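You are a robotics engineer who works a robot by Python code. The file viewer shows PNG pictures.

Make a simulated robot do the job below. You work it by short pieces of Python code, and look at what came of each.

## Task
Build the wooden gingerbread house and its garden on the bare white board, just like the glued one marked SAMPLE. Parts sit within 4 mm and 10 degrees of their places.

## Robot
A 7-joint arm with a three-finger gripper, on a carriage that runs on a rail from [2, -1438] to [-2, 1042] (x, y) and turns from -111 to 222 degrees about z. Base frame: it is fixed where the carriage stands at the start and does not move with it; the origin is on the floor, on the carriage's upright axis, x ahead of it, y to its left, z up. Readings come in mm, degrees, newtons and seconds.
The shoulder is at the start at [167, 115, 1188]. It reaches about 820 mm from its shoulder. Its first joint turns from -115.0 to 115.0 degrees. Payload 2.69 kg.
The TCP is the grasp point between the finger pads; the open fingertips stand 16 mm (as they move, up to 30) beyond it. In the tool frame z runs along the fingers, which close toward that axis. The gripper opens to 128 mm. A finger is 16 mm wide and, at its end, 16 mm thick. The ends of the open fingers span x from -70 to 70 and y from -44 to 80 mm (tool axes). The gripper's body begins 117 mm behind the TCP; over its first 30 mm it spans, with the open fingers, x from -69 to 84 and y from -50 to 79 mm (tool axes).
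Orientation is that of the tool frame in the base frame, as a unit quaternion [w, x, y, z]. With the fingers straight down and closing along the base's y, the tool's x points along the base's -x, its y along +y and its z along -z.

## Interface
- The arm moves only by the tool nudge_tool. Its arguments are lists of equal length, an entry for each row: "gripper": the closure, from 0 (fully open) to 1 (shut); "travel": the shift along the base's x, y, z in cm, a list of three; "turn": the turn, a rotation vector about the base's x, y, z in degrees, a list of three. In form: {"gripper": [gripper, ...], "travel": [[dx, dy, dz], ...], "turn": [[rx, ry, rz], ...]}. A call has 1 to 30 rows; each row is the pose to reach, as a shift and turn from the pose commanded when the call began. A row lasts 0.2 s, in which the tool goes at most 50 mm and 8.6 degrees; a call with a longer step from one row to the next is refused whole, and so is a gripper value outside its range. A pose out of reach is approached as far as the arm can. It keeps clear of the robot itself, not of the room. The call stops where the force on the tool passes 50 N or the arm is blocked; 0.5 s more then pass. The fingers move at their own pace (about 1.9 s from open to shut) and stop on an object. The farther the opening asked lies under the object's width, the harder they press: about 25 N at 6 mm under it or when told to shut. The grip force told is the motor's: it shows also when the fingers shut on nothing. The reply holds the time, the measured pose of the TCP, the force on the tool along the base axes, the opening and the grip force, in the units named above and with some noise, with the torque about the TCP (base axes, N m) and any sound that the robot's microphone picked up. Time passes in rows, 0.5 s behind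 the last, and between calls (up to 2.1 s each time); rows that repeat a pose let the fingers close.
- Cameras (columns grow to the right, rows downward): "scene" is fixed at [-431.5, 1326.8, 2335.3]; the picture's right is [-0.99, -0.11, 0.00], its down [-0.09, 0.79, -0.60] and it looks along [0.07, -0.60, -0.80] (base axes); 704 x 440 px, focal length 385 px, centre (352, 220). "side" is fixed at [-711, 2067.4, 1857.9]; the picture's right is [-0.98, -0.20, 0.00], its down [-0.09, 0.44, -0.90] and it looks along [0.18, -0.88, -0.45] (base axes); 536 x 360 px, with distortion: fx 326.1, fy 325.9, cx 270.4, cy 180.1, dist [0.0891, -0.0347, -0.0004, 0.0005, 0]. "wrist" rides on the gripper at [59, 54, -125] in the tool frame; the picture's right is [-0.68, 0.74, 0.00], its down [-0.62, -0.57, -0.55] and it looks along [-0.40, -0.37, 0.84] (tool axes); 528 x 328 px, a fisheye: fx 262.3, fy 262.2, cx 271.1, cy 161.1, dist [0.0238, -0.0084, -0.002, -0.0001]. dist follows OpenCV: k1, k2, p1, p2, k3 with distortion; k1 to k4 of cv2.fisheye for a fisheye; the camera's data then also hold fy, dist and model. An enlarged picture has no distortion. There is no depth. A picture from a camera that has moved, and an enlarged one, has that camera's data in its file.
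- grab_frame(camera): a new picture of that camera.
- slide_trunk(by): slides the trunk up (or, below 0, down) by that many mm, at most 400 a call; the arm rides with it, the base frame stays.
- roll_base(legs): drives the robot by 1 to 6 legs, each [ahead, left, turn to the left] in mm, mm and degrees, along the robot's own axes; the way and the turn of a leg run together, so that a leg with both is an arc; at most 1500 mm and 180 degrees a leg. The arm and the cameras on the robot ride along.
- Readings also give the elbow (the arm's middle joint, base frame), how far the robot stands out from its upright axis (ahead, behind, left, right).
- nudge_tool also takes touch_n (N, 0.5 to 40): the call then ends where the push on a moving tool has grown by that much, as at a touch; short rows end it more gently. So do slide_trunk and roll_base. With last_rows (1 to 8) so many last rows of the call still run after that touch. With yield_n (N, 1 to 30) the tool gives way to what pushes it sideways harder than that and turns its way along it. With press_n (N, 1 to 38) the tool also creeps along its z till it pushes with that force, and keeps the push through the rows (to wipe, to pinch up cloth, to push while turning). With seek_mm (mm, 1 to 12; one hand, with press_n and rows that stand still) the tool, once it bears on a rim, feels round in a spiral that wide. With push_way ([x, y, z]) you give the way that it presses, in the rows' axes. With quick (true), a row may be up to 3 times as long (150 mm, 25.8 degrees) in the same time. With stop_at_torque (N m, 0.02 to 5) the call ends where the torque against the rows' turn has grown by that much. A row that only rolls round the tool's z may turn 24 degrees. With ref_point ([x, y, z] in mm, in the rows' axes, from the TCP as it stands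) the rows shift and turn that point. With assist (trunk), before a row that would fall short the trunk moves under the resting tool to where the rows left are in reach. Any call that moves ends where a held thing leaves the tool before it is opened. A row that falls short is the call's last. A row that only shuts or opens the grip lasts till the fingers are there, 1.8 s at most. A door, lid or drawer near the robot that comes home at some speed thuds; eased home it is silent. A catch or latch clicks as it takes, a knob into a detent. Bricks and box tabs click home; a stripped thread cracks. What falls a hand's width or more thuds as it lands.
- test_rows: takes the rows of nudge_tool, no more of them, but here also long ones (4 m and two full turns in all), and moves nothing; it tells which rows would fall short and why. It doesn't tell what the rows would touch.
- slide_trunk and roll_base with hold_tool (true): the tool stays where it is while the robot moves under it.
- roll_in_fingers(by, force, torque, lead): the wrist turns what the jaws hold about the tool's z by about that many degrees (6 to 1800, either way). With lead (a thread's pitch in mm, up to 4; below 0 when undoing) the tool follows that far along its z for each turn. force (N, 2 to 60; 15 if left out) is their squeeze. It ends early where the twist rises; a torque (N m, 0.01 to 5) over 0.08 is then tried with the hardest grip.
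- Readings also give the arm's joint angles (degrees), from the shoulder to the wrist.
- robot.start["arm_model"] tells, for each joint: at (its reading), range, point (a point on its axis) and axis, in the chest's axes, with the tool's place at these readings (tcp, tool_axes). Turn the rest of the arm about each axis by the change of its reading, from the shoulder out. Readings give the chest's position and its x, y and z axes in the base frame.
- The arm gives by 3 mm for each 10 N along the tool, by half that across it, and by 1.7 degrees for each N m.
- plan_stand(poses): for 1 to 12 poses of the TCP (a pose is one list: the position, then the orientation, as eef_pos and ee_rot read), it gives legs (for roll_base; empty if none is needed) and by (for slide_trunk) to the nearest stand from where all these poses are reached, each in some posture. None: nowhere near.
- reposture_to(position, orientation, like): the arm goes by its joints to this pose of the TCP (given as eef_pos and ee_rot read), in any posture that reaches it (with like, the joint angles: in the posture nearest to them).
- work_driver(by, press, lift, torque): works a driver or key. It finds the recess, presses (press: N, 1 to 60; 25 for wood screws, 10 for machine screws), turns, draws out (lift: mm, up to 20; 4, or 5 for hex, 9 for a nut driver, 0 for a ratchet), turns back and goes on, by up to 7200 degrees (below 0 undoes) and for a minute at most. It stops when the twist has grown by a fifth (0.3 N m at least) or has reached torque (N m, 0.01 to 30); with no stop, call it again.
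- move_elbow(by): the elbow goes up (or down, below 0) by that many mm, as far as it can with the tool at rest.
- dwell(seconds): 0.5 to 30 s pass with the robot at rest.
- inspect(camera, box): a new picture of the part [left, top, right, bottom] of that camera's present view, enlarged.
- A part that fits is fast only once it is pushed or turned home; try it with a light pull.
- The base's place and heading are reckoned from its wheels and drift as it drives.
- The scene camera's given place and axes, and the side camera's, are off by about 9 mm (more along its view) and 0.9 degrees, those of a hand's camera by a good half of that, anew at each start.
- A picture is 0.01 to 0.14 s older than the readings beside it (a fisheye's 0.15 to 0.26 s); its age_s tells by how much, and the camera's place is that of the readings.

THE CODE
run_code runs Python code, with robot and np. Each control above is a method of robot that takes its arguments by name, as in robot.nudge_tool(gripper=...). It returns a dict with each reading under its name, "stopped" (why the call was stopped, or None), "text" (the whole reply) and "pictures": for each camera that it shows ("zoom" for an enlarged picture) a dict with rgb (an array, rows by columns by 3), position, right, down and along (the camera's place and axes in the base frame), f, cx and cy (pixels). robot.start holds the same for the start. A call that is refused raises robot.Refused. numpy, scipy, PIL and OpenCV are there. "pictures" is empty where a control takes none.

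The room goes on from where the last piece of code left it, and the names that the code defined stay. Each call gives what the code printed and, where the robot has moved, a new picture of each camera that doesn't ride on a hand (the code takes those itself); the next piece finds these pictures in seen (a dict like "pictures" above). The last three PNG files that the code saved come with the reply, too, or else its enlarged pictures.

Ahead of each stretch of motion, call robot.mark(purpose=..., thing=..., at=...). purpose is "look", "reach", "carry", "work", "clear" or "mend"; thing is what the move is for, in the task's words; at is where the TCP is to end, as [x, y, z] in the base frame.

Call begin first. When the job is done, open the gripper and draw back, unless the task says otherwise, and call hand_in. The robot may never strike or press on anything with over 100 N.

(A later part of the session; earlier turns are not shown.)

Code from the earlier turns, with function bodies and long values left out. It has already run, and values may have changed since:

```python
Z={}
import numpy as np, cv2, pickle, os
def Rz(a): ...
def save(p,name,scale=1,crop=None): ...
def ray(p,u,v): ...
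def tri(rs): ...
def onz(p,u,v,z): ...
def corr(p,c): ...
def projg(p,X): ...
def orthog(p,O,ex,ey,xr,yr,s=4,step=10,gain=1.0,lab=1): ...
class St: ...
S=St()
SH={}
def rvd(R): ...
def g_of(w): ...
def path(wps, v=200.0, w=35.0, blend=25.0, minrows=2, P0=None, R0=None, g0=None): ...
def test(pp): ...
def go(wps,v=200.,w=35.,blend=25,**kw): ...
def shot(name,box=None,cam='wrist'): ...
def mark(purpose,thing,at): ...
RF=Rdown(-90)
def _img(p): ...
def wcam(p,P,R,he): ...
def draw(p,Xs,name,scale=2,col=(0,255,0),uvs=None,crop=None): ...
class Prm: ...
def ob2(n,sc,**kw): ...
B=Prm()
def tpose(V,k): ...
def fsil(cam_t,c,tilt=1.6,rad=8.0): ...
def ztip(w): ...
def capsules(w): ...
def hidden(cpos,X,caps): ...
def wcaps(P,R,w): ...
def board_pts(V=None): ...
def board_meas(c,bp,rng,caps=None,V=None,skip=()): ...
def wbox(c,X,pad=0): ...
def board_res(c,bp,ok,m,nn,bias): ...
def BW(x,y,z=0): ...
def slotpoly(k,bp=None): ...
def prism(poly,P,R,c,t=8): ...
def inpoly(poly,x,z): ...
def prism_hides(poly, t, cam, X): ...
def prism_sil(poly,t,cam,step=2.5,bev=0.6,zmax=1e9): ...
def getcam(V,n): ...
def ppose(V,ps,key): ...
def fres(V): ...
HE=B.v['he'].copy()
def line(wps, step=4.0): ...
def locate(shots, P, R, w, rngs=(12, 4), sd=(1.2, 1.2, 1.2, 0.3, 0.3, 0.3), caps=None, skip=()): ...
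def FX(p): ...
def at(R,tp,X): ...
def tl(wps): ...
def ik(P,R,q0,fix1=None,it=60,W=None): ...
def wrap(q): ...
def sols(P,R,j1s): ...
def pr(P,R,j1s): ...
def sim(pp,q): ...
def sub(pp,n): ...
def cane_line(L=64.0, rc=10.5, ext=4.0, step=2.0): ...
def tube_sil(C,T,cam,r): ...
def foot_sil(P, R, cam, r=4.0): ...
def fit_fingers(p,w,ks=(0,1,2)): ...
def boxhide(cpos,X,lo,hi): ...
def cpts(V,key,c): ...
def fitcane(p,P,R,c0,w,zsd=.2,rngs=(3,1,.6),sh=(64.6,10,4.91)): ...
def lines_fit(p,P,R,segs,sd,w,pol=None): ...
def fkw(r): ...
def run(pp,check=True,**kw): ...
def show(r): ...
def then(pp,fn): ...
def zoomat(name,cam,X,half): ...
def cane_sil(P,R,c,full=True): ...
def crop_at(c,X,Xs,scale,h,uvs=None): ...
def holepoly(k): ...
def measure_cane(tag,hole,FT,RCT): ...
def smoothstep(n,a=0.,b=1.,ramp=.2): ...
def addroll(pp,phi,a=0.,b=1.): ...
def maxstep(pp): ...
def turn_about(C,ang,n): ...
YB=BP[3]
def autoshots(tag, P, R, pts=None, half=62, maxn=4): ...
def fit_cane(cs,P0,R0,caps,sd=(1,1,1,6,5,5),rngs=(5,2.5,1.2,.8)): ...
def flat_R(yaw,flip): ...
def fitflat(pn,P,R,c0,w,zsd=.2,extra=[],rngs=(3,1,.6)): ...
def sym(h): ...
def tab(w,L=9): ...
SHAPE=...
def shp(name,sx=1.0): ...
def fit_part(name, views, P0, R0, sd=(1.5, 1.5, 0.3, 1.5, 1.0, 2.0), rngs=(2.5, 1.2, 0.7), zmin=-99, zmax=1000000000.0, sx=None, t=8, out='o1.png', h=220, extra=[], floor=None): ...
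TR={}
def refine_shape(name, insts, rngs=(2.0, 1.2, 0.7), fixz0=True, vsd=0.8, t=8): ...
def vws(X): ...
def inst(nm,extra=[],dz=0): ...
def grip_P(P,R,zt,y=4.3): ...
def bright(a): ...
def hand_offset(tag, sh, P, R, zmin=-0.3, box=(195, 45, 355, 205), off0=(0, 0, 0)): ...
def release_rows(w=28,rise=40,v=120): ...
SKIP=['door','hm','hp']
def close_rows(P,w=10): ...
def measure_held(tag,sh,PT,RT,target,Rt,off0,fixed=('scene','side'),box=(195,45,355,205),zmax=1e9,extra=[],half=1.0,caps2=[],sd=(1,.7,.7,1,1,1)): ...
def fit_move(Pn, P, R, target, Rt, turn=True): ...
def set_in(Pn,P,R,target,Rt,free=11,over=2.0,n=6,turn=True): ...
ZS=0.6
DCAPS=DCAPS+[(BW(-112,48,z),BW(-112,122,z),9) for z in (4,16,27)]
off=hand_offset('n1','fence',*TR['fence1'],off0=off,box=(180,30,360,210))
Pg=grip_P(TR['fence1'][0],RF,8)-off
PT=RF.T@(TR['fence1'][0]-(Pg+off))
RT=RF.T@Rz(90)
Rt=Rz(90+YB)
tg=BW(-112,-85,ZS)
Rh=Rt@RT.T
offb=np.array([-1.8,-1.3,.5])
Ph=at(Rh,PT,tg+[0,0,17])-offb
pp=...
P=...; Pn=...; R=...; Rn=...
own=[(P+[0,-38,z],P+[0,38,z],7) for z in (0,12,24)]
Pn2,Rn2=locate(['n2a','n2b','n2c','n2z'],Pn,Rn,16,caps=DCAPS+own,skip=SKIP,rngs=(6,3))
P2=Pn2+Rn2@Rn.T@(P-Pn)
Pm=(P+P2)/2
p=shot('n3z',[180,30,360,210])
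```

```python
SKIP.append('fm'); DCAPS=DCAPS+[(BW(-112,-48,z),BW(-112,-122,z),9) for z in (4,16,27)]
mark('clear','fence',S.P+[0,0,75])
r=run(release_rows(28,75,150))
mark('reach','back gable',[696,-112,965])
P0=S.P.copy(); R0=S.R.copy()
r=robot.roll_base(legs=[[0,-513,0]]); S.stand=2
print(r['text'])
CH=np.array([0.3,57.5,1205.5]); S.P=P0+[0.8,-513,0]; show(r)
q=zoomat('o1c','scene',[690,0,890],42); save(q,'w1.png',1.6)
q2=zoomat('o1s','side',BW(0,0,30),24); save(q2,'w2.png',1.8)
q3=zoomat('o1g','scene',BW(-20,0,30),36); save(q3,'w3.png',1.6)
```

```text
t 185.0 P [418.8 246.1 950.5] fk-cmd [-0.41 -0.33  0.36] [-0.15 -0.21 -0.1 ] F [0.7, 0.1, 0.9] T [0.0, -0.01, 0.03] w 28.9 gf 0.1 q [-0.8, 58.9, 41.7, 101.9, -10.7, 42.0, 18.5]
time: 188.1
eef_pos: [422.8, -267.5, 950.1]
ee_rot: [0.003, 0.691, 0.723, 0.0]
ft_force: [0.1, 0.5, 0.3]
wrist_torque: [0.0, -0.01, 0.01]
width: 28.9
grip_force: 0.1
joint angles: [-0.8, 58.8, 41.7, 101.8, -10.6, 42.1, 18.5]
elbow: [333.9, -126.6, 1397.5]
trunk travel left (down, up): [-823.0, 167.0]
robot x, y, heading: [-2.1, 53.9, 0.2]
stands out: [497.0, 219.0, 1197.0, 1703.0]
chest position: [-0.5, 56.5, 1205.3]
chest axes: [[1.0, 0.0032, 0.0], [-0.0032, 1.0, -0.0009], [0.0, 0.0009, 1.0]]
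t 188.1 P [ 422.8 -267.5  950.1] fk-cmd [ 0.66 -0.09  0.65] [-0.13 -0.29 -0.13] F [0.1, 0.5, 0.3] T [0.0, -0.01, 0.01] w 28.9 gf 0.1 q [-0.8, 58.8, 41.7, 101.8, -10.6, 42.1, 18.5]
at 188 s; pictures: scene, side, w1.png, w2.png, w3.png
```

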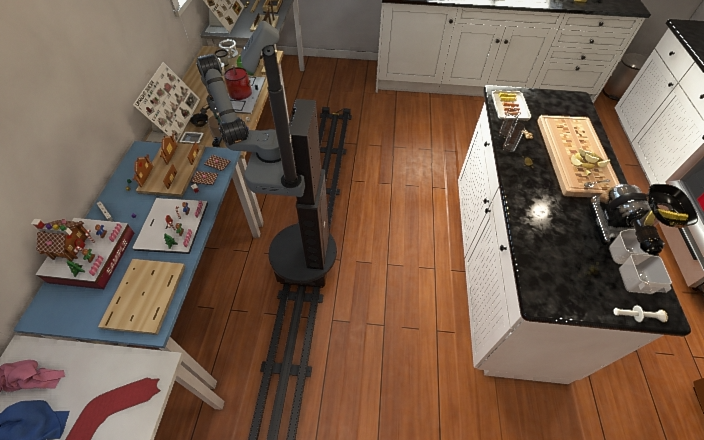

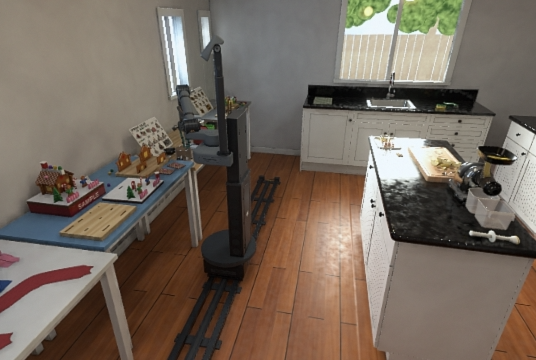

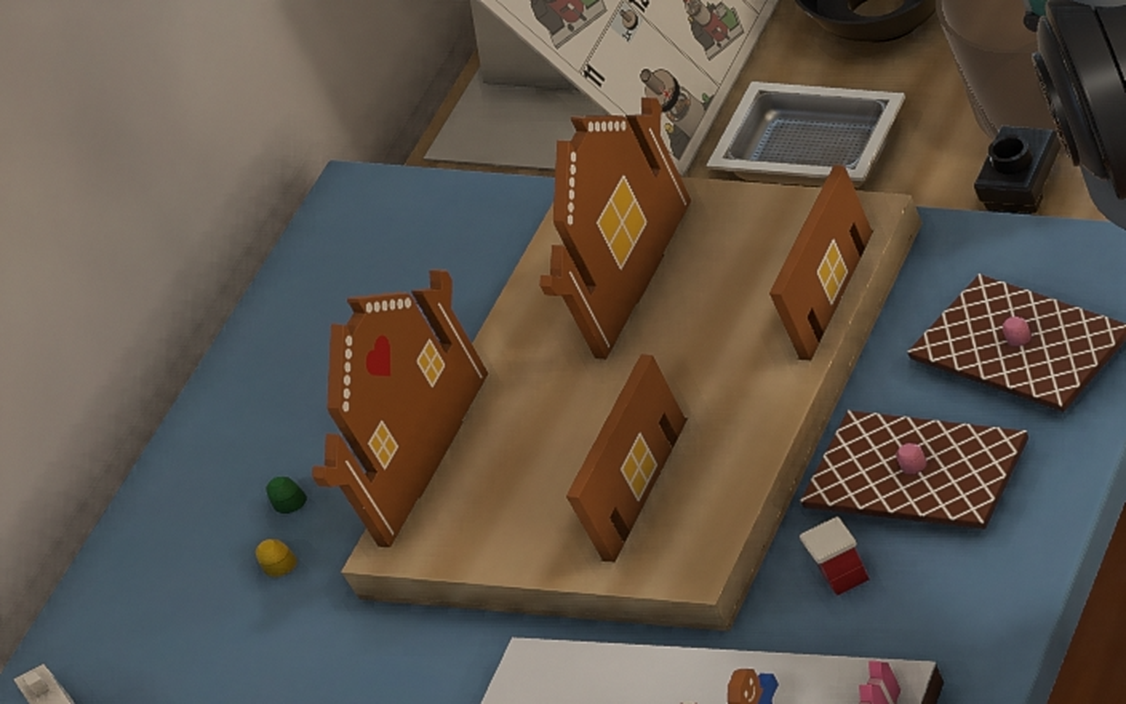

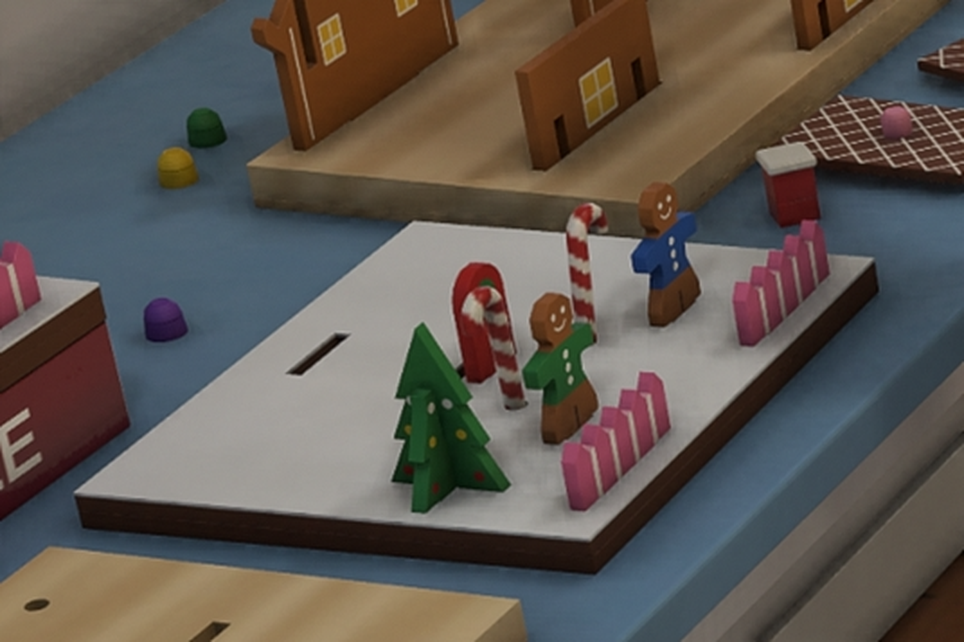

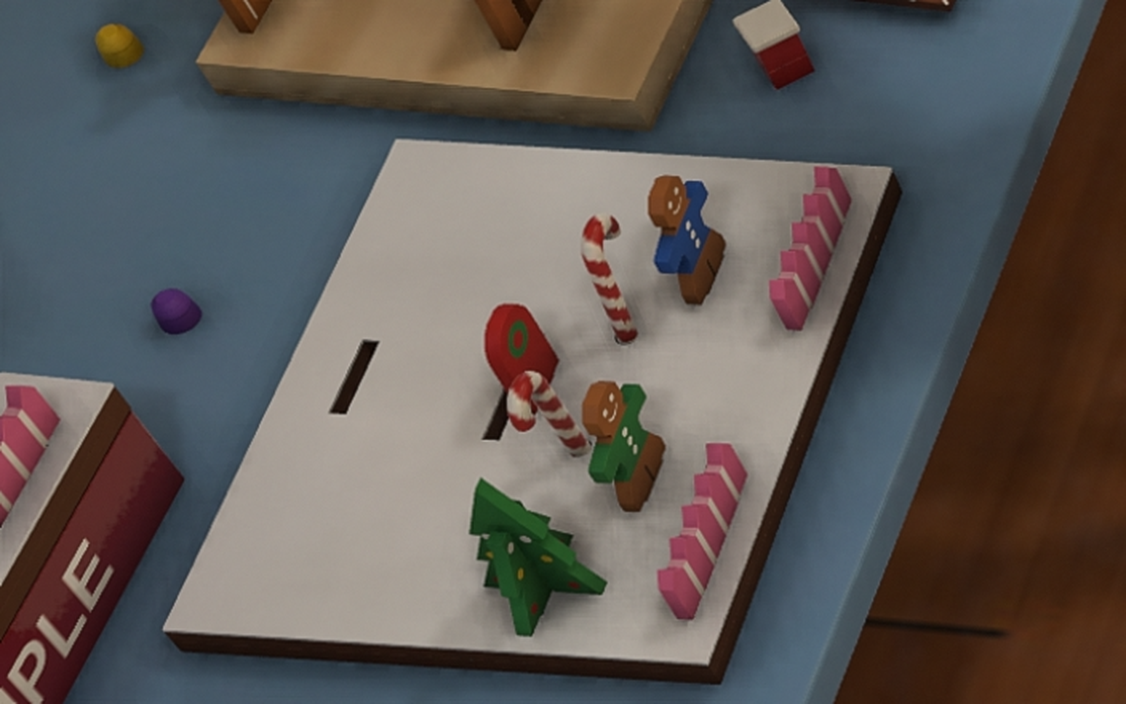

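```python
CH=np.array([-0.5,55.5,1205.5]); CHY=0.2
S.R=Rz(0.4)@R0; S.P=fkw(S.last)[0]-[0,-.5,.4]; print(S.P)
gh=[(75,0),(75,57),(86,70),(80,78),(76,74),(59.5,86.5),(59.5,42),(50.5,42),(50.5,94),(9.6,126),(9.6,117)]
SHAPE['gf']=sym(tab(64)+gh); SHAPE['gb']=sym(tab(44)+gh)
SHAPE['wall']=sym([(35.5,0),(35.5,42),(44.5,42),(44.5,0),(60,0),(60,77)])
ZW=845.3
qa=zoomat('o2a','scene',[768,58,905],26); qb=zoomat('o2b','side',[768,58,905],20)
qc=zoomat('o2c','scene',[700,-112,905],26); qd=zoomat('o2d','side',[700,-112,905],20)
g1n=corr(Z['g1'],B.v['scene']); print([onz(g1n,u/2,v/2,ZW).round(1) for u,v in [(459,708),(615,431),(809,402),(945,149),(824,731),(940,502),(1141,404),(1242,196)]])
print(tri([ray(g1n,986/2,801/2),ray(corr(Z['g2'],B.v['side']),503/2,538/2)]),tri([ray(g1n,379/2,748/2),ray(corr(Z['g2'],B.v['side']),94/2,499/2)]))
cw7=wcam(SH['c7C'],*locate(['c7A','c7B','c7C','c7z'],SH['c7A']['Pc'],SH['c7A']['Rc'],12.5,rngs=(16,6,3)),HE)
A=onz(g1n,459/2,708/2,ZW); Bq=onz(g1n,615/2,431/2,ZW); e=(Bq-A)/np.linalg.norm(Bq-A)
save(np.hstack([orthog(q,(A+Bq)/2,e,[0,0,1],(0,95),(30,140),7,5,1.7,2) for q in (qa,qb)]),'o1.png')
```

```text
[ 422.44 -266.8   949.64]
[array([763.7, 130.2, 845.3]), array([763.9, -16.4, 845.3]), array([694. , -40.1, 845.3]), array([ 693.9, -187.2,  845.3]), array([622.4, 126.6, 845.3]), array([622.4,   7.1, 845.3]), array([562.8, -53.2, 845.3]), array([ 562.6, -173.3,  845.3])]
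(array([549.68, 152.94, 844.44]), [0.06698162204375785, 0.06698162204382307]) (array([786.23, 151.31, 843.66]), [0.20608743210789232, 0.20608743210775857])
locate [-1.57 -0.41  1.03 -0.14 -0.27  0.07] sd [0.05 0.04 0.05 0.02 0.02 0.02] n [62, 97, 68, 41] med 0.59
at 188 s; pictures: o1.png
```

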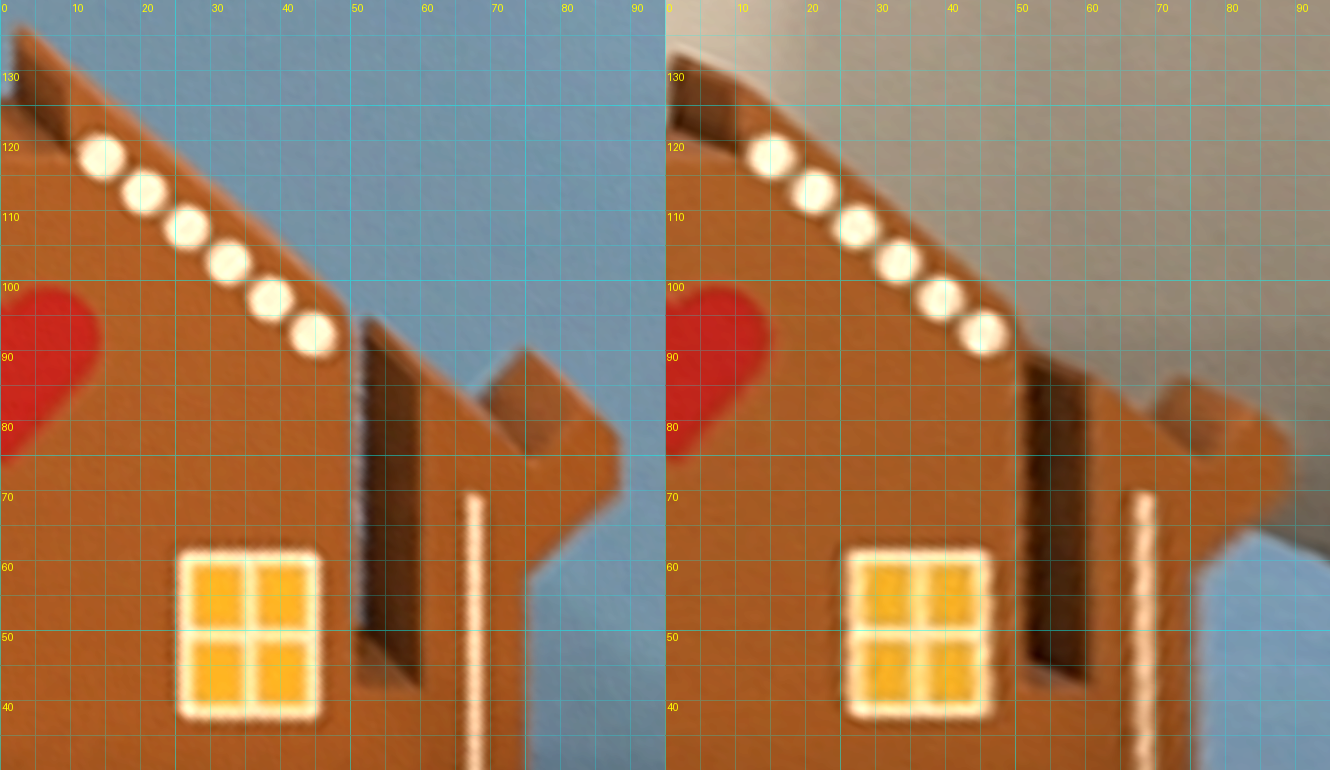

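```python
gh=[(75,0),(75,58),(88,70),(88,77),(82,82),(76,74),(59.5,87.5),(59.5,42),(50.5,42),(50.5,95),(9.7,128.5),(9.7,118)]
SHAPE['gf']=sym(tab(64)+gh)
ZW=844.6
gcap=lambda x,y:[(np.array([x,y-70,z]),np.array([x,y+70,z]),9) for z in np.arange(850,930,12)]
wc=[(np.array([626.4,10,z]),np.array([626.4,124,z]),8) for z in np.arange(850,903,10)]
fc=[(np.array([768,-15,z]),np.array([768,130,z]),8) for z in np.arange(850,935,10)]
sdg=(2,2,.6,.5,.1,.5)
TR['gf'],TR['gb']=refine_shape('gf',[(np.array([768.2,57,ZW]),Rz(90),[(qa,[]),(qb,[])],-.3,sdg),(np.array([698.4,-113.5,ZW]),Rz(90),[(qc,[]),(qd,wc)],-.3,sdg)],rngs=(2.5,1.5,.9))
poly=np.array(SHAPE['gf']); poly[:3,0]-=10; poly[-3:,0]+=10; SHAPE['gb']=[tuple(p) for p in poly]
va=[(zoomat('t','scene',[626,67,875],20),[]),(zoomat('t','side',[626,67,875],16),[])]; vb=[(zoomat('t','scene',[567,-113,875],20),[]),(zoomat('t','side',[567,-113,875],16),[])]
TR['w1'],TR['w2']=refine_shape('wall',[(np.array([627,68,ZW-18.5]),Rz(90),va,19.5,(2,2,.3,.7,.1,.5)),(np.array([567,-112,ZW-18.5]),Rz(90),vb,19.5,(2,2,.3,.7,.1,.5))],rngs=(2.5,1.5,.9))
ims=[]
for sh,k,c in [('gf','gf',qa),('gb','gb',qc),('wall','w1',va[0][0])]:
    P,R=TR[k]; X,T=prism_sil(SHAPE[sh],8,R.T@(c['position']-P),step=4); ims.append(crop_at(c,P+[0,0,55],[[x] for x in P+X@R.T],1.1,240))
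save(np.hstack(ims),'o1.png')
```

```text
gf [[30.5, -9.0], [32.0, -7.0], [32.0, 0.0], [74.8, 0.0], [74.6, 58.1], [88.2, 69.8], [88.2, 77.6], [83.0, 82.0], [76.1, 73.9], [59.8, 86.7], [59.4, 42.0], [50.5, 42.0], [50.5, 95.1], [10.1, 128.7], [9.8, 117.7]] med 0.28
    [767.02  57.08 845.69] [-0.09 -0.05 89.94]
    [ 697.48 -113.76  844.95] [-0.03  0.02 89.9 ]
wall [[36.1, 0.0], [35.6, 41.6], [44.5, 41.6], [44.5, 0.0], [59.9, 0.0], [59.9, 77.0]] med 0.17
    [627.4   67.02 825.95] [-0.02 -0.01 89.98]
    [ 567.14 -112.81  826.15] [ 0.01 -0.04 89.98]
Traceback (most recent call last):
  File "code95", line 16, in <module>
    save(np.hstack(ims),'o1.png')
         ~~~~~~~~~^^^^^
ValueError: all the input array dimensions except for the concatenation axis must match exactly, but along dimension 0, the array at index 0 has size 480 and the array at index 2 has size 479
at 188 s; pictures: 503_zoom.png, 504_zoom.png, 505_zoom.png
```

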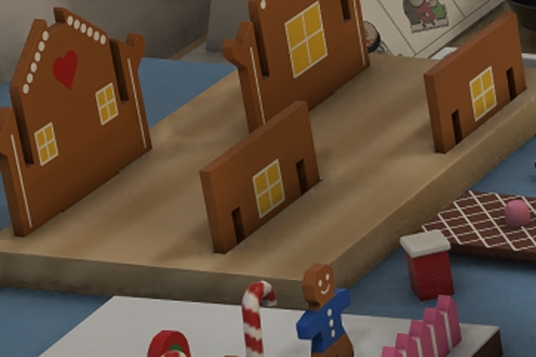

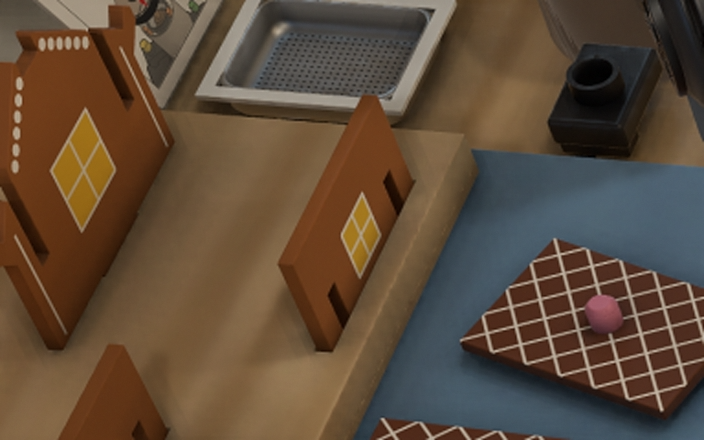

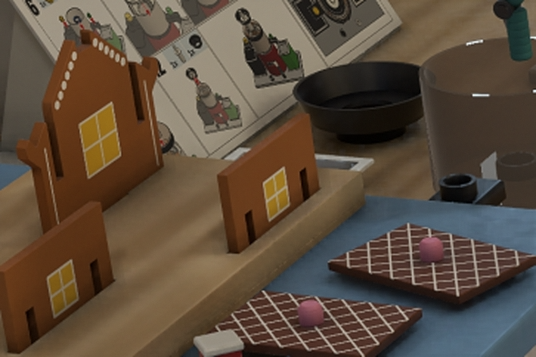

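```python
exec('''
def crop_at(c,X,Xs,scale,h,uvs=None):
    o=np.round(projg(c,X)[0]*scale).astype(int); return draw(c,Xs,None,scale,uvs=uvs,crop=(int(o[0]-h),int(o[1]-h),int(o[0]+h),int(o[1]+h)))
''')
p=shot('o3'); save(p,'w1.png',1.6)
q=zoomat('t','side',[422,-330,900],22); save(q,'w2.png',1.2)
```

```text
at 188 s; pictures: w1.png, w2.png
```

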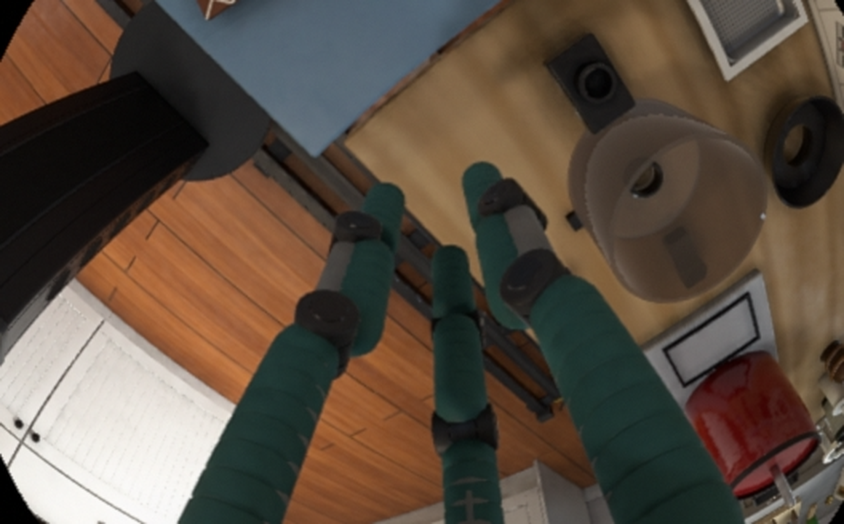

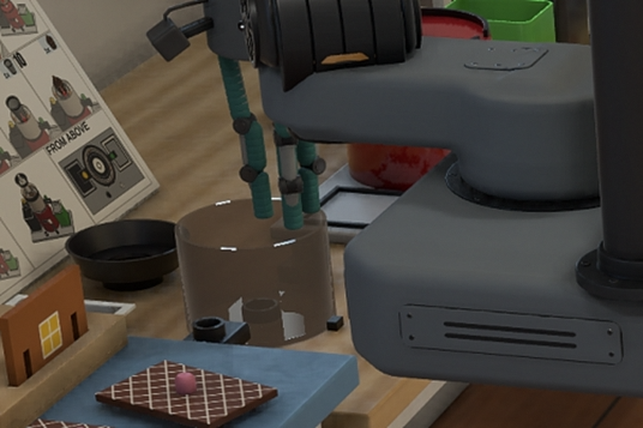

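```python
off=np.array([-1.,-.5,0.])
Pg=grip_P(TR['gb'][0],RF,92,5.2)-off
pp=path([([470,-225,1000],None,g_of(29)),(Pg+[-30,-10,54],RF),(Pg+[0,0,47],None,None,100)],v=200,blend=25); print(len(pp),maxstep(pp))
r=run(pp)
p=shot('p1',(150,20,390,240)); _img(p); Pt=S.P+off
P2,R2,L=fit_part('gb',[(wcam(p,Pt,S.R,HE),wcaps(Pt,S.R,29))],*TR['gb'],sd=(4,4,2,.4,.3,1),rngs=(6,3,1.5,.8),zmin=-.3,h=450)
zc=np.array([0,0,100.]); off=off+(TR['gb'][0]+TR['gb'][1]@zc)-(P2+R2@zc); print(off)
```

```text
11 (np.float64(38.9), np.float64(0.5))
t 190.7 P [ 692.3 -115.9 1013.1] fk-cmd [-1.7  -1.25  1.24] [-0.05 -0.25  0.05] F [0.5, 0.3, -0.1] T [0.03, 0.0, -0.02] w 28.9 gf 0.0 q [3.6, 15.3, 60.0, 44.7, -26.3, 89.4, 44.9]
gb [ 3.67 -3.84  1.72 -0.33 -0.21 -0.52] sd [0.23 0.13 0.83 0.15 0.2  0.11] sx [0.] [55] med 0.55
[-4.27 -3.8  -1.72]
at 191 s; pictures: scene, side, o1.png
```

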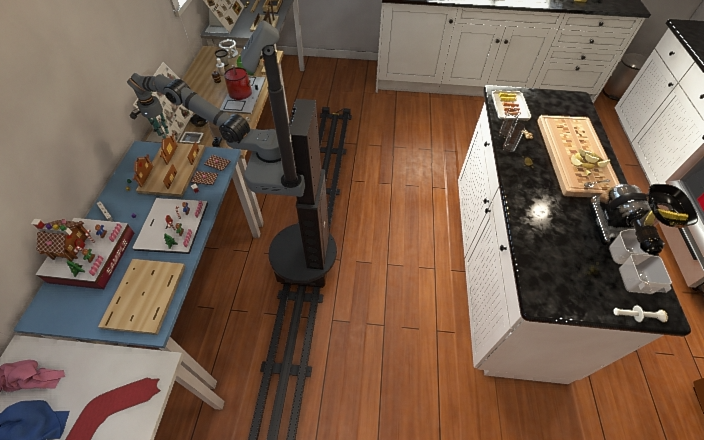

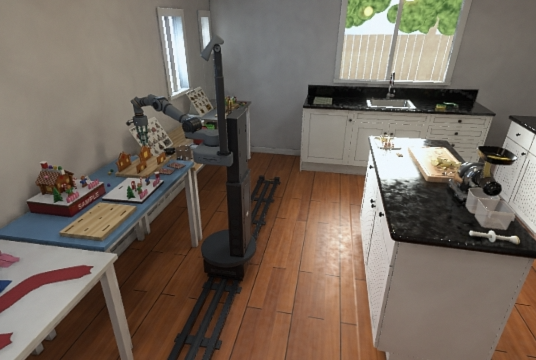

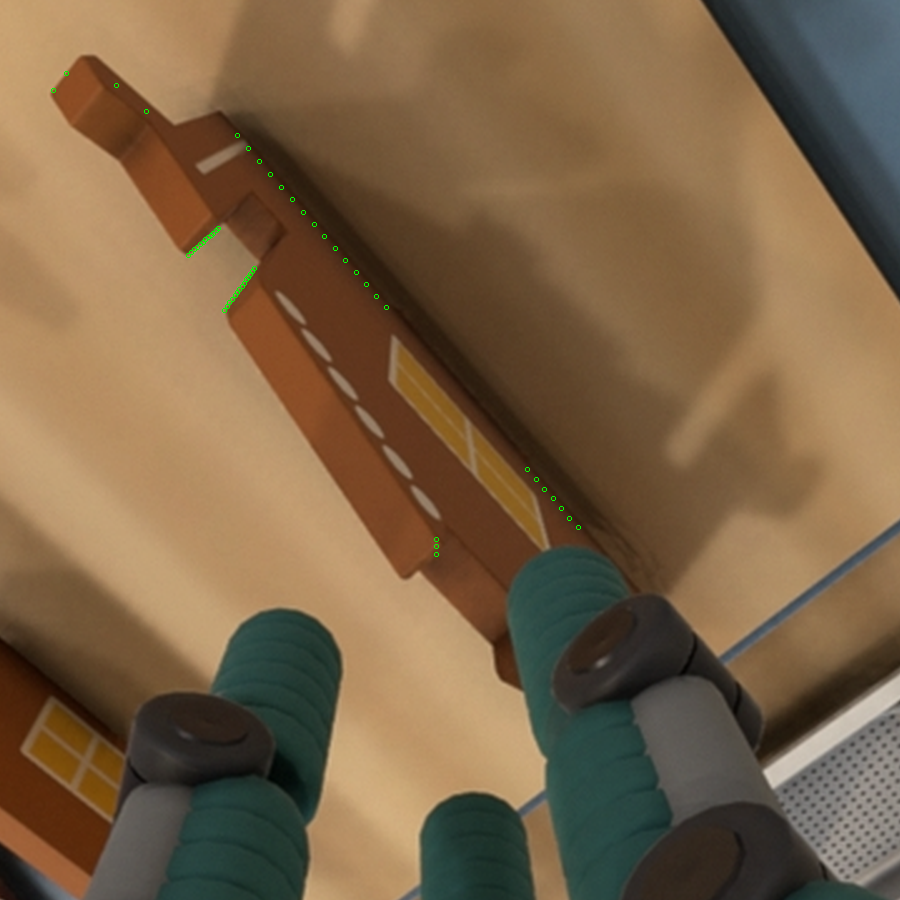

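```python
src=open('lib7.py').read()
src=src.replace("X=[];T=[]; n=len(poly); NN=[]","X=[];T=[];MM=[]; n=len(poly); NN=[]").replace("T.append(tt)","T.append(tt); MM.append(m)").replace("k=~prism_hides(poly,t,cam,X)","k=~prism_hides(poly,t,cam,X+0.8*np.array(MM))").replace("from matplotlib.path import Path","pass")
open('lib7.py','w').write(src); exec(src)
Pt=S.P+off
P2,R2,L=fit_part('gb',[(wcam(p,Pt,S.R,HE),wcaps(Pt,S.R,29))],*TR['gb'],sd=(2,2,1.5,.4,.3,1),rngs=(2,1,.7),zmin=-.3,h=300)
off=off+(TR['gb'][0]+TR['gb'][1]@zc)-(P2+R2@zc); dyaw=-rvd(R2@TR['gb'][1].T)[2]; print(off,dyaw)
Rg=Rz(-0.1-dyaw)@RF
Pg=grip_P(TR['gb'][0],RF,92,5.2)-off
pp=path([(np.r_[Pg[:2],S.P[2]-9],Rg,None,50),(Pg,None,None,90)],blend=12)
r=run(pp)
p=shot('p2',(170,20,370,220)); _img(p); Pt=S.P+off; Rw=Rz(dyaw)@S.R
P2,R2,L=fit_part('gb',[(wcam(p,Pt,Rw,HE),wcaps(Pt,Rw,29))],*TR['gb'],sd=(2,2,1.5,.4,.3,1),rngs=(2.5,1.2,.7),zmin=-.3,h=300,out='o2.png')
off=off+(TR['gb'][0]+TR['gb'][1]@zc)-(P2+R2@zc); print(off)
```

```text
gb [ 0.73 -0.52 -0.53  0.54 -0.48 -0.74] sd [0.1  0.11 0.55 0.05 0.09 0.06] sx [0.] [113] med 0.27
[-5.72 -3.69 -1.18] 0.736076910662648
t 192.1 P [ 699.4 -111.6  965.6] fk-cmd [ 0.75 -0.09  0.2 ] [ 0.03 -0.21 -0.12] F [1.0, -0.9, -0.4] T [-0.01, 0.01, 0.01] w 28.9 gf 0.1 q [2.3, 16.3, 65.6, 44.1, -23.8, 83.1, 48.6]
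gb [ 0.69 -0.75  0.3  -2.11 -0.47  1.38] sd [0.07 0.09 0.21 0.04 0.06 0.06] sx [0.] [144] med 0.57
[-2.8  -3.51 -1.41]
at 192 s; pictures: scene, side, o1.png, o2.png
```

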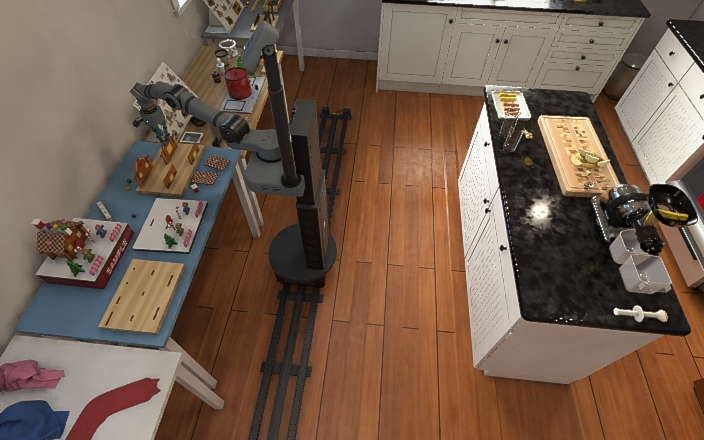

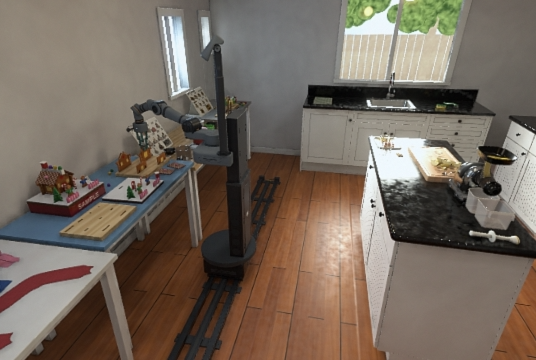

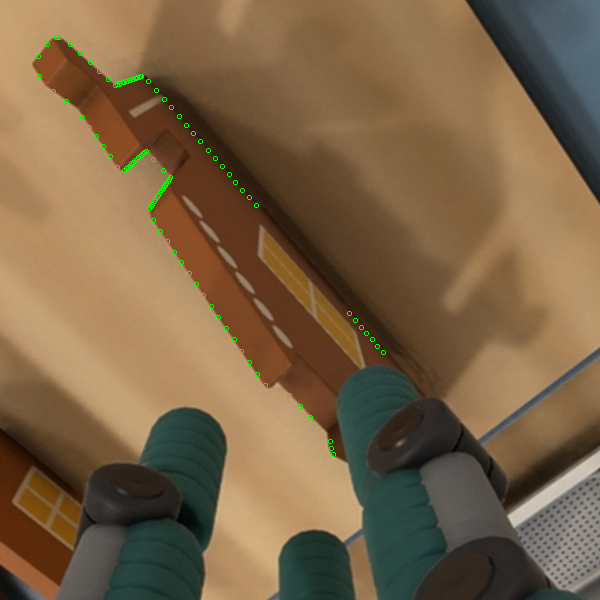

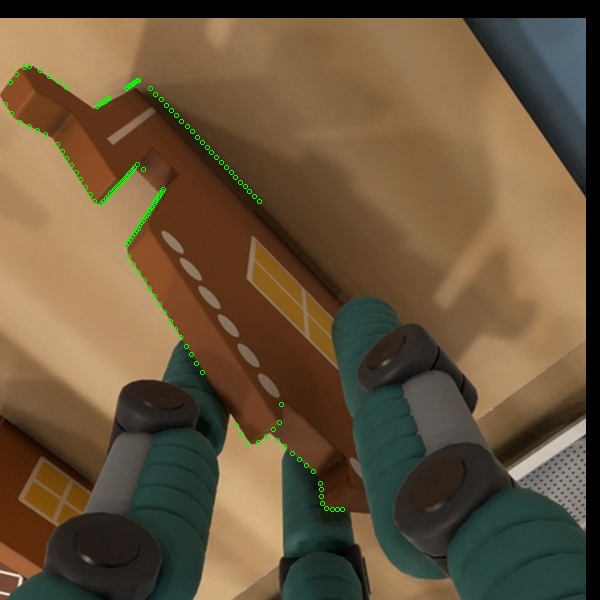

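```python
Pt=S.P+off
P2,R2,L=fit_part('gb',[(wcam(p,Pt,Rw,HE),wcaps(Pt,Rw,29))],*TR['gb'],sd=(2,2,1.5,.2,.2,1),rngs=(3,1.5,.7),zmin=3,h=300,out='o2.png')
off=off+(TR['gb'][0]+TR['gb'][1]@zc)-(P2+R2@zc); print(off, rvd(R2@TR['gb'][1].T))
```

```text
gb [ 0.29 -0.02  1.05 -0.11 -0.07  0.6 ] sd [0.06 0.2  0.19 0.08 0.06 0.08] sx [0.] [144] med 0.32
[-2.63 -3.68 -2.46] [ 0.07 -0.11  0.6 ]
at 192 s; pictures: o2.png
```

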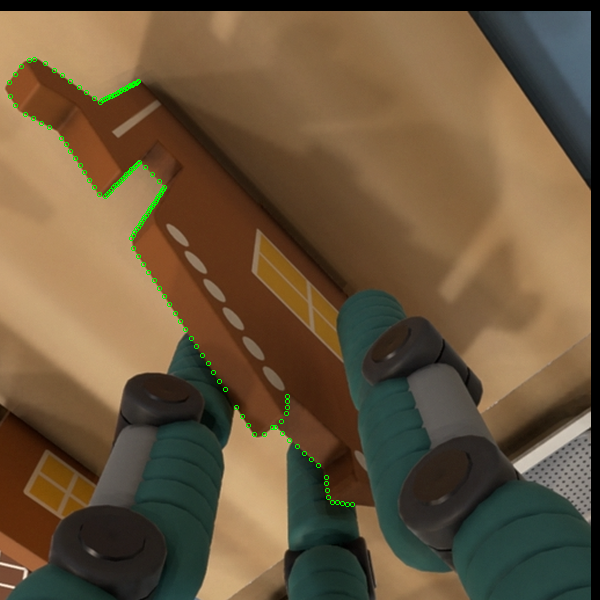

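```python
import dis
def brief(f):
    out=[];
    for ins in dis.get_instructions(f):
        if ins.opname in ('RESUME','PUSH_NULL','PRECALL','CACHE','COPY_FREE_VARS','MAKE_CELL','NOP'): continue
        a=ins.argrepr
        if ins.opname.startswith('LOAD_'):
            a=a.replace('NULL + ','').replace('NULL|self + ','')
            if 'code object' in a: a='<code>'
            out.append(('.' if ins.opname in('LOAD_ATTR','LOAD_METHOD') else '')+a)
        elif ins.opname.startswith('STORE_'): out.append('=>'+a+';')
        elif ins.opname.startswith('BINARY_OP'): out.append(a)
        elif ins.opname.startswith('CALL'): out.append('call%s'%ins.arg)
        elif ins.opname=='BINARY_SUBSCR': out.append('[]')
        elif ins.opname=='KW_NAMES': out.append('kw'+str(f.__code__.co_consts[ins.arg]))
        else: out.append(ins.opname.lower().replace('build_','b_').replace('pop_jump_forward_','j').replace('pop_jump_','j')+(str(ins.arg) if ins.opname.startswith('BUILD') else '')+(':'+a if ins.opname=='COMPARE_OP' else ''))
    print(f.__name__,':',' '.join(out));print()
for f in [set_in,fit_move,measure_held,close_rows,release_rows,grip_P,hand_offset,run,go,line]: brief(f)
```

```text
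set_in : fit_move + NULL Pn, P R, target Rt, turn call6 unpack_sequence =>Pe, Re; S .P 2 [] Pe 2 [] - =>h; line + NULL Pe 0 0 max + NULL free 1.5 + h 4 - call2 b_list3 + Re 2.5 b_tuple3 Pe 0 0 over unary_negative b_list3 + None 2.5 b_tuple3 b_list2 call1 =>pp; run + NULL pp, n ('touch_n',) call2 =>r; print + NULL 'end above the aim by' fkw + NULL r call1 0 [] Pe - 2 [] .round + NULL|self 2 call1 call2 pop_top r return_value

fit_move : turn True is_op jif_false Rt, R .T @ jump_forward rv + NULL rvd + NULL Rt, R .T @ call1 np .array + NULL|self turn call1 * call1 =>Q; S .P np .array + NULL|self target call1 Q, Pn P - @ + Pn - + Q S .R @ b_tuple2 return_value

measure_held : S .P off0 + =>P0; S .last 'width' [] =>w; max + NULL <code> make_function SHAPE sh [] get_iter call0 call1 =>hw; max + NULL <code> make_function SHAPE sh [] get_iter call0 call1 =>ht; np .arange + NULL|self -2 ht 12 call3 get_iter z swap b_list0 swap get_iter for_iter =>z; P0 S .R PT, RT hw unary_negative 4 + 0 z b_list3 @ + @ + P0 S .R PT, RT hw 4 - 0 z b_list3 @ + @ + 8 b_tuple3 list_append jump_backward end_for pop_top =>own; =>z; shot + NULL tag 'z' + box call2 =>p; _img + NULL p call1 pop_top locate + NULL autoshots + NULL tag, P0 S .R call3 tag 'z' + b_list1 + P0 S .R w DCAPS own + caps2 + SKIP ('caps', 'skip') call6 unpack_sequence =>Pn; =>Rn; Pn Rn PT @ + =>X; wcaps + NULL Pn Rn w call3 =>cp; cp Pn Rn b_list0 (0, 0, -125) list_extend @ + Pn Rn b_list0 (0, 0, -290) list_extend @ + 56 b_tuple3 b_list1 + DCAPS + caps2 + =>cf; wcam + NULL p Pn Rn HE call4 cp b_tuple2 b_list1 fixed get_iter c swap b_list0 swap get_iter for_iter =>c; zoomat + NULL tag c + c X b_list0 (0, 0, 15) list_extend + c 'scene' compare_op:bool(==) jif_false 15 jump_forward 12 half * call4 cf b_tuple2 list_append jump_backward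 end_for pop_top swap =>c; + =>vs; fit_part + NULL sh vs X Rn RT @ sd, zmax extra 250 ('sd', 'zmax', 'extra', 'h') call8 unpack_sequence =>P; =>R; =>L; np .array + NULL|self target call1 P - =>d; rvd + NULL Rt R .T @ call1 =>dr; print + NULL 'offset' Pn S .P - 'to go' d 'turn' dr 'in hand' Rn .T P Pn - @ call8 pop_top Pn Rn P R b_tuple4 return_value swap pop_top swap =>z; reraise swap pop_top swap =>c; reraise

close_rows : np .array + NULL|self P float call2 S .R g_of + NULL 20 call1 b_tuple3 np .array + NULL|self P float call2 S .R g_of + NULL w call1 b_tuple3 np .array + NULL|self P float call2 S .R g_of + NULL w call1 b_tuple3 b_list3 return_value

release_rows : S .P .copy + NULL|self call0 =>P0, P0; S .R g_of + NULL w call1 b_tuple3 b_list1 path + NULL P0 0 0 rise b_list3 + None None v b_tuple4 b_list1 g_of + NULL w call1 10 ('g0', 'blend') call3 + return_value

grip_P : np .array + NULL|self P float call2 0 0 zt 28.3 + b_list3 + R 0 y 0 b_list3 @ - return_value

hand_offset : shot + NULL tag, box call2 =>p; _img + NULL p call1 pop_top S .P off0 + =>Pt; wcam + NULL p, Pt S .R HE call4 =>c; fit_part + NULL sh, c wcaps + NULL Pt S .R S .last 'width' [] call3 b_tuple2 b_list1 P, R (2, 2, 1, 0.5, 0.3, 0.7) (3.5, 2, 1, 0.6) zmin 260 ('sd', 'rngs', 'zmin', 'h') call8 unpack_sequence =>P2, R2; =>L; np .array + NULL|self b_list0 (0, 0, 20.0) list_extend call1 =>zc; np .array + NULL|self off0 call1 P, R zc @ + + P2, R2 zc @ + - =>off; print + NULL 'hand offset' off call2 pop_top off return_value

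run : check to_bool jif_false test + NULL pp call1 =>t; t .startswith + NULL|self 'every row is in reach' call1 to_bool jif_true RuntimeError + NULL t call1 raise_varargs pp to_bool extended_arg jif_false len + NULL pp call1 30 compare_op:bool(<=) jif_false len + NULL pp call1 jump_forward len + NULL pp call1 60 compare_op:bool(<=) jif_false len + NULL pp call1 1 + 2 // jump_forward 30 =>k; pp None k binary_slice pp, k None binary_slice =>pp, part; S .P S .R S .g b_tuple3 =>st; robot .nudge_tool () b_map0 rows + NULL part call1 dict_merge kw dict_merge call1 =>r; part -1 [] 0 [] .copy + NULL|self call0 part -1 [] 1 [] .copy + NULL|self call0 part -1 [] 2 [] swap S =>P; S =>R; S =>g; r 'stopped' [] to_bool extended_arg jif_false fkw + NULL r call1 0 [] =>Pm, st; b_list1 part + =>al; 1000000000.0 =>best; zip + NULL al None -1 binary_slice al 1 None binary_slice call2 get_iter for_iter unpack_sequence =>a, b; b 0 [] a 0 [] - =>d; np .clip + NULL|self Pm, a 0 [] - d @ max + NULL d, d @ 1e-09 call2 / 0 1 call3 =>f; np .linalg .norm + NULL|self a 0 [] f, d * + Pm - call1 =>e; e, best compare_op:bool(<) jif_true jump_backward e =>best, a; 0 [] f, d * + S =>P; rv + NULL rvd + NULL b 1 [] a 1 [] .T @ call1 f * call1 a 1 [] @ S =>R; b 2 [] S =>g; jump_backward end_for pop_top print + NULL 'cmd now' S .P 'short of the end by' part -1 [] 0 [] S .P - call4 pop_top show + NULL r call1 pop_top r return_value show + NULL r call1 pop_top pp to_bool jif_false extended_arg jump_backward r return_value

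go : run + NULL path + NULL wps, v w, blend call4 b_tuple1 b_map0 kw dict_merge call1 return_value

line : b_list0 =>out; S .P S .R =>R, P; wps get_iter extended_arg for_iter =>a; np .array + NULL|self a 0 [] float call2 =>Q; len + NULL a call1 1 compare_op:bool(>) jif_false a 1 [] jif_none a 1 [] jump_forward R =>Rq; len + NULL a call1 2 compare_op:bool(>) jif_false a 2 [] jump_forward step =>st; rvd + NULL Rq, R .T @ call1 =>d; max + NULL 1 int + NULL np .ceil + NULL|self max + NULL np .linalg .norm + NULL|self Q, P - call1 st / np .linalg .norm + NULL|self d call1 3 / call2 call1 call1 call2 =>n; out range + NULL 1 n 1 + call2 get_iter k swap b_list0 swap get_iter for_iter =>k, P; Q, P - k * n / + rv + NULL d, k * n / call1 R @ S .g b_tuple3 list_append jump_backward end_for pop_top swap =>k; += =>out, Q; Rq =>R, P; extended_arg jump_backward end_for pop_top out return_value swap pop_top swap =>k; reraise
at 192 s; pictures: none, as the robot has not moved
```

```python
for f in [path,then,addroll,turn_about,at,zoomat,shot,autoshots,fit_part,locate,wcaps,test,sols,ik,orthog,tri,onz]: brief(f)
p=robot.grab_frame(camera='scene')['pictures']['scene']; save(p,'a1.png',2)
p=robot.grab_frame(camera='wrist')['pictures']['wrist']; save(p,'a2.png',2)
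p=robot.grab_frame(camera='side')['pictures']['side']; save(p,'a3.png',2)
```

```text
k .any + NULL|self call0 to_bool extended_arg jif_false len + NULL names call1 maxn compare_op:bool(<) extended_arg jif_false uv, ok [] =>U, U; get_iter u swap b_list0 swap get_iter for_iter =>u; np .abs + NULL|self U, u - call1 .max + NULL|self 1 call1 half 1.25 * compare_op:< .sum + NULL|self call0 list_append jump_backward end_for pop_top =>cnt; =>u; np .abs + NULL|self U, U int + NULL np .argmax + NULL|self cnt call1 call1 [] - call1 .max + NULL|self 1 call1 half 1.25 * compare_op:< =>m; U m [] .min + NULL|self 0 call1 32 - =>lo; U m [] .max + NULL|self 0 call1 32 + =>hi; tag '_%d' len + NULL names call1 % + =>n; shot + NULL n max + NULL lo 0 [] 0 call2 max + NULL lo 1 [] 0 call2 min + NULL hi 0 [] 528 call2 min + NULL hi 1 [] 328 call2 b_list4 call2 pop_top names .append + NULL|self n call1 pop_top False ok np .where + NULL|self ok call1 0 [] m [] =>; ok .any + NULL|self call0 to_bool jif_false len + NULL names call1 maxn compare_op:bool(<) jif_false extended_arg jump_backward names return_value swap pop_top swap =>v; reraise swap pop_top swap =>b; =>a; reraise swap pop_top swap =>u; reraise

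fit_part : Prm + NULL call0 =>L, L; .add + NULL|self 'c' np .zeros + NULL|self 6 call1 sd call3 pop_top L .add + NULL|self 'sx' 0.0 sx jif_not_none 0.0001 jump_forward sx call3 pop_top SHAPE name [] =>poly; P0 R0 b_tuple2 <code> make_function set_function_attribute =>pose; pose b_tuple1 <code> make_function set_function_attribute =>pts; rngs get_iter extended_arg for_iter =>rng; b_list0 =>M; views get_iter extended_arg for_iter unpack_sequence =>c; =>caps; pose L .v call1 unpack_sequence =>P; =>R; c 'f' [] np .linalg .norm + NULL|self P c 'position' [] - call1 / =>sc; prism_sil + NULL poly, t R .T c 'position' [] P - @ max + NULL 1.5 5 sc / call2 zmax ('step', 'zmax') call5 unpack_sequence =>X; =>T; pts L .v X call2 =>W; edges + NULL c W T R .T @ max + NULL 2 rng sc * call2 3 ('rng', 'thr') call5 unpack_sequence =>ok; =>m; =>nn; ok hidden + NULL c 'position' [] W caps call3 unary_invert X None None b_slice2 2 b_tuple2 [] zmin compare_op:> & &= =>ok; floor jif_none ok W None None b_slice2 2 b_tuple2 [] floor compare_op:> &= =>ok; M .append + NULL|self c X ok [] m ok [] nn ok [] max + NULL 0.6 0.13 sc * call2 b_tuple5 call1 pop_top extended_arg jump_backward end_for pop_top L .solve + NULL|self M pts b_tuple2 <code> make_function set_function_attribute 'cauchy' ('loss',) call2 pop_top extended_arg jump_backward end_for pop_top pose L .v call1 unpack_sequence =>P; =>R; print + NULL name, L .v 'c' [] 'sd' L .sd 'c' [] 'sx' L .v 'sx' [] M get_iter m swap b_list0 swap get_iter for_iter =>m; len + NULL m 1 [] call1 list_append jump_backward end_for pop_top swap =>m; 'med' np .median + NULL|self np .abs + NULL|self L .r call1 call1 .round + NULL|self 2 call1 call9 pop_top b_list0 =>ims; zmax 100000000.0 compare_op:bool(>) jif_false 0.3 max + NULL <code> make_function poly get_iter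 call0 call1 * jump_forward 5 =>zc; M get_iter for_iter unpack_sequence =>c; =>X; =>m; =>nn; =>sg; c 'f' [] np .linalg .norm + NULL|self P c 'position' [] - call1 / =>sc; ims .append + NULL|self crop_at + NULL c P R 0 0 zc b_list3 @ + pts L .v X call2 get_iter x swap b_list0 swap get_iter for_iter =>x; x b_list1 list_append jump_backward end_for pop_top swap =>x; extra + min + NULL 3 h sc / 1.25 max + NULL 30 max + NULL <code> make_function poly get_iter call0 call1 call2 * / call2 h call5 call1 pop_top jump_backward end_for pop_top np .hstack + NULL|self ims call1 L =>im; out to_bool jif_false save + NULL L .im out call2 pop_top P R L b_tuple3 return_value swap pop_top swap =>m; reraise swap pop_top swap =>x; reraise

locate : Prm + NULL call0 =>L, L; .add + NULL|self 'p' np .zeros + NULL|self 6 call1 sd call3 pop_top shots get_iter s swap b_list0 swap get_iter for_iter =>s; SH s [] list_append jump_backward end_for pop_top =>ps; =>s; P R b_tuple2 <code> make_function set_function_attribute =>cam; rngs get_iter for_iter =>rng; b_list0 =>M; ps get_iter for_iter =>p; cam L .v p call2 =>c; wcaps + NULL P L .v 'p' [] None 3 binary_slice + R w call3 caps copy to_bool jif_true pop_top b_list0 + =>cp; board_meas + NULL c BP max + NULL 3 rng, c 'f' [] * 900 / call2 cp NOM skip call6 unpack_sequence =>ok; =>m; =>nn; =>_; M .append + NULL|self p, ok m nn b_tuple4 call1 pop_top jump_backward end_for pop_top L .solve + NULL|self M cam b_tuple2 <code> make_function set_function_attribute 'cauchy' ('loss',) call2 pop_top jump_backward end_for pop_top print + NULL 'locate' L .v 'p' [] 'sd' L .sd 'p' [] 'n' M get_iter m swap b_list0 swap get_iter for_iter =>m; int + NULL m 1 [] .sum + NULL|self call0 call1 list_append jump_backward end_for pop_top swap =>m; 'med' np .median + NULL|self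 np .abs + NULL|self L .r call1 call1 .round + NULL|self 2 call1 call8 pop_top P L .v 'p' [] None 3 binary_slice + rv + NULL L .v 'p' [] 3 None binary_slice call1 R @ b_tuple2 return_value swap pop_top swap =>s; reraise swap pop_top swap =>m; reraise

wcaps : capsules + NULL w call1 get_iter a b r swap b_list0 swap get_iter for_iter unpack_sequence =>a, b; =>r, P; R, a @ + P, R b @ + r b_tuple3 list_append jump_backward end_for pop_top swap =>r; =>b; =>a; return_value swap pop_top swap =>r; =>b; =>a; reraise

test : len + NULL pp call1 30 compare_op:bool(>) jif_false np .round + NULL|self np .linspace + NULL|self 0 len + NULL pp call1 1 - 30 call3 call1 .astype + NULL|self int call1 get_iter i swap b_list0 swap get_iter for_iter =>i, pp; i [] list_append jump_backward end_for pop_top =>pp; =>i; robot .test_rows () b_map0 rows + NULL pp call1 dict_merge call1 'text' [] =>t, t; return_value swap pop_top swap =>i; reraise

sols : b_list0 =>out; j1s get_iter for_iter =>j1; ((0, 60), (0, -60), (120, 60), (-120, 60), (120, -60), (-120, -60)) get_iter for_iter unpack_sequence =>q5, q6; ik + NULL P, R j1 0 45 100 q5, q6 0 b_list7 j1 call4 unpack_sequence =>q; =>e; wrap + NULL q call1 =>q; e 0.002 compare_op:bool(<) jif_true jump_backward q 3 [] 15 compare_op:bool(>) jif_true jump_backward any + NULL q b_tuple1 <code> make_function set_function_attribute out get_iter call0 call1 to_bool jif_false jump_backward out .append + NULL|self q call1 pop_top jump_backward end_for pop_top jump_backward end_for pop_top out return_value

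ik : Rz + NULL CHY call1 =>Q, Q; .T np .array + NULL|self P call1 CH - @ =>P, Q; .T R @ =>R; np .array + NULL|self q0 float call2 =>q; fix1 jif_none fix1, q 0 =>; range + NULL it call1 get_iter extended_arg for_iter =>i; fk + NULL q True call2 unpack_sequence =>p, Rt; =>pts, axs; np .r_ P, p - 200 / np .radians + NULL|self rvd + NULL R, Rt .T @ call1 call1 b_tuple2 [] =>e; np .linalg .norm + NULL|self e call1 0.0002 compare_op:bool(<) jif_false pop_top jump_forward np .vstack + NULL|self np .cross + NULL|self axs, p pts - call2 .T 200 / axs .T b_list2 call1 =>J; fix1 jif_none 0 J None None b_slice2 0 b_tuple2 =>; np .degrees + NULL|self J .T np .linalg .solve + NULL|self J, J .T @ 0.001 np .eye + NULL|self 6 call1 * + e call2 @ call1 =>dq, q; dq min + NULL 1 20 np .abs + NULL|self dq call1 .max + NULL|self call0 / call2 * += =>q; extended_arg jump_backward end_for pop_top q np .linalg .norm + NULL|self e call1 b_tuple2 return_value

orthog : grid + NULL ortho + NULL p, O ex, ey xr, yr s call7 xr, yr s, step gain, lab call7 return_value

tri : np .zeros + NULL|self (3, 3) call1 =>A; np .zeros + NULL|self 3 call1 =>b; rs get_iter for_iter unpack_sequence =>o, d; np .eye + NULL|self 3 call1 np .outer + NULL|self d, d call2 - =>M, A; M += =>A, b; M, o @ += =>b; jump_backward end_for pop_top np .linalg .solve + NULL|self A, b call2 =>X; X, rs get_iter o d swap b_list0 swap get_iter for_iter unpack_sequence =>o, d; float + NULL np .linalg .norm + NULL|self np .cross + NULL|self X, o - d call2 call1 call1 list_append jump_backward end_for pop_top swap =>d; =>o; b_tuple2 return_value swap pop_top swap =>d; =>o; reraise

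onz : ray + NULL p, u v call3 unpack_sequence =>o, d; o, d z, o 2 [] - * d 2 [] / + return_value
at 192 s; pictures: a1.png, a2.png, a3.png
```

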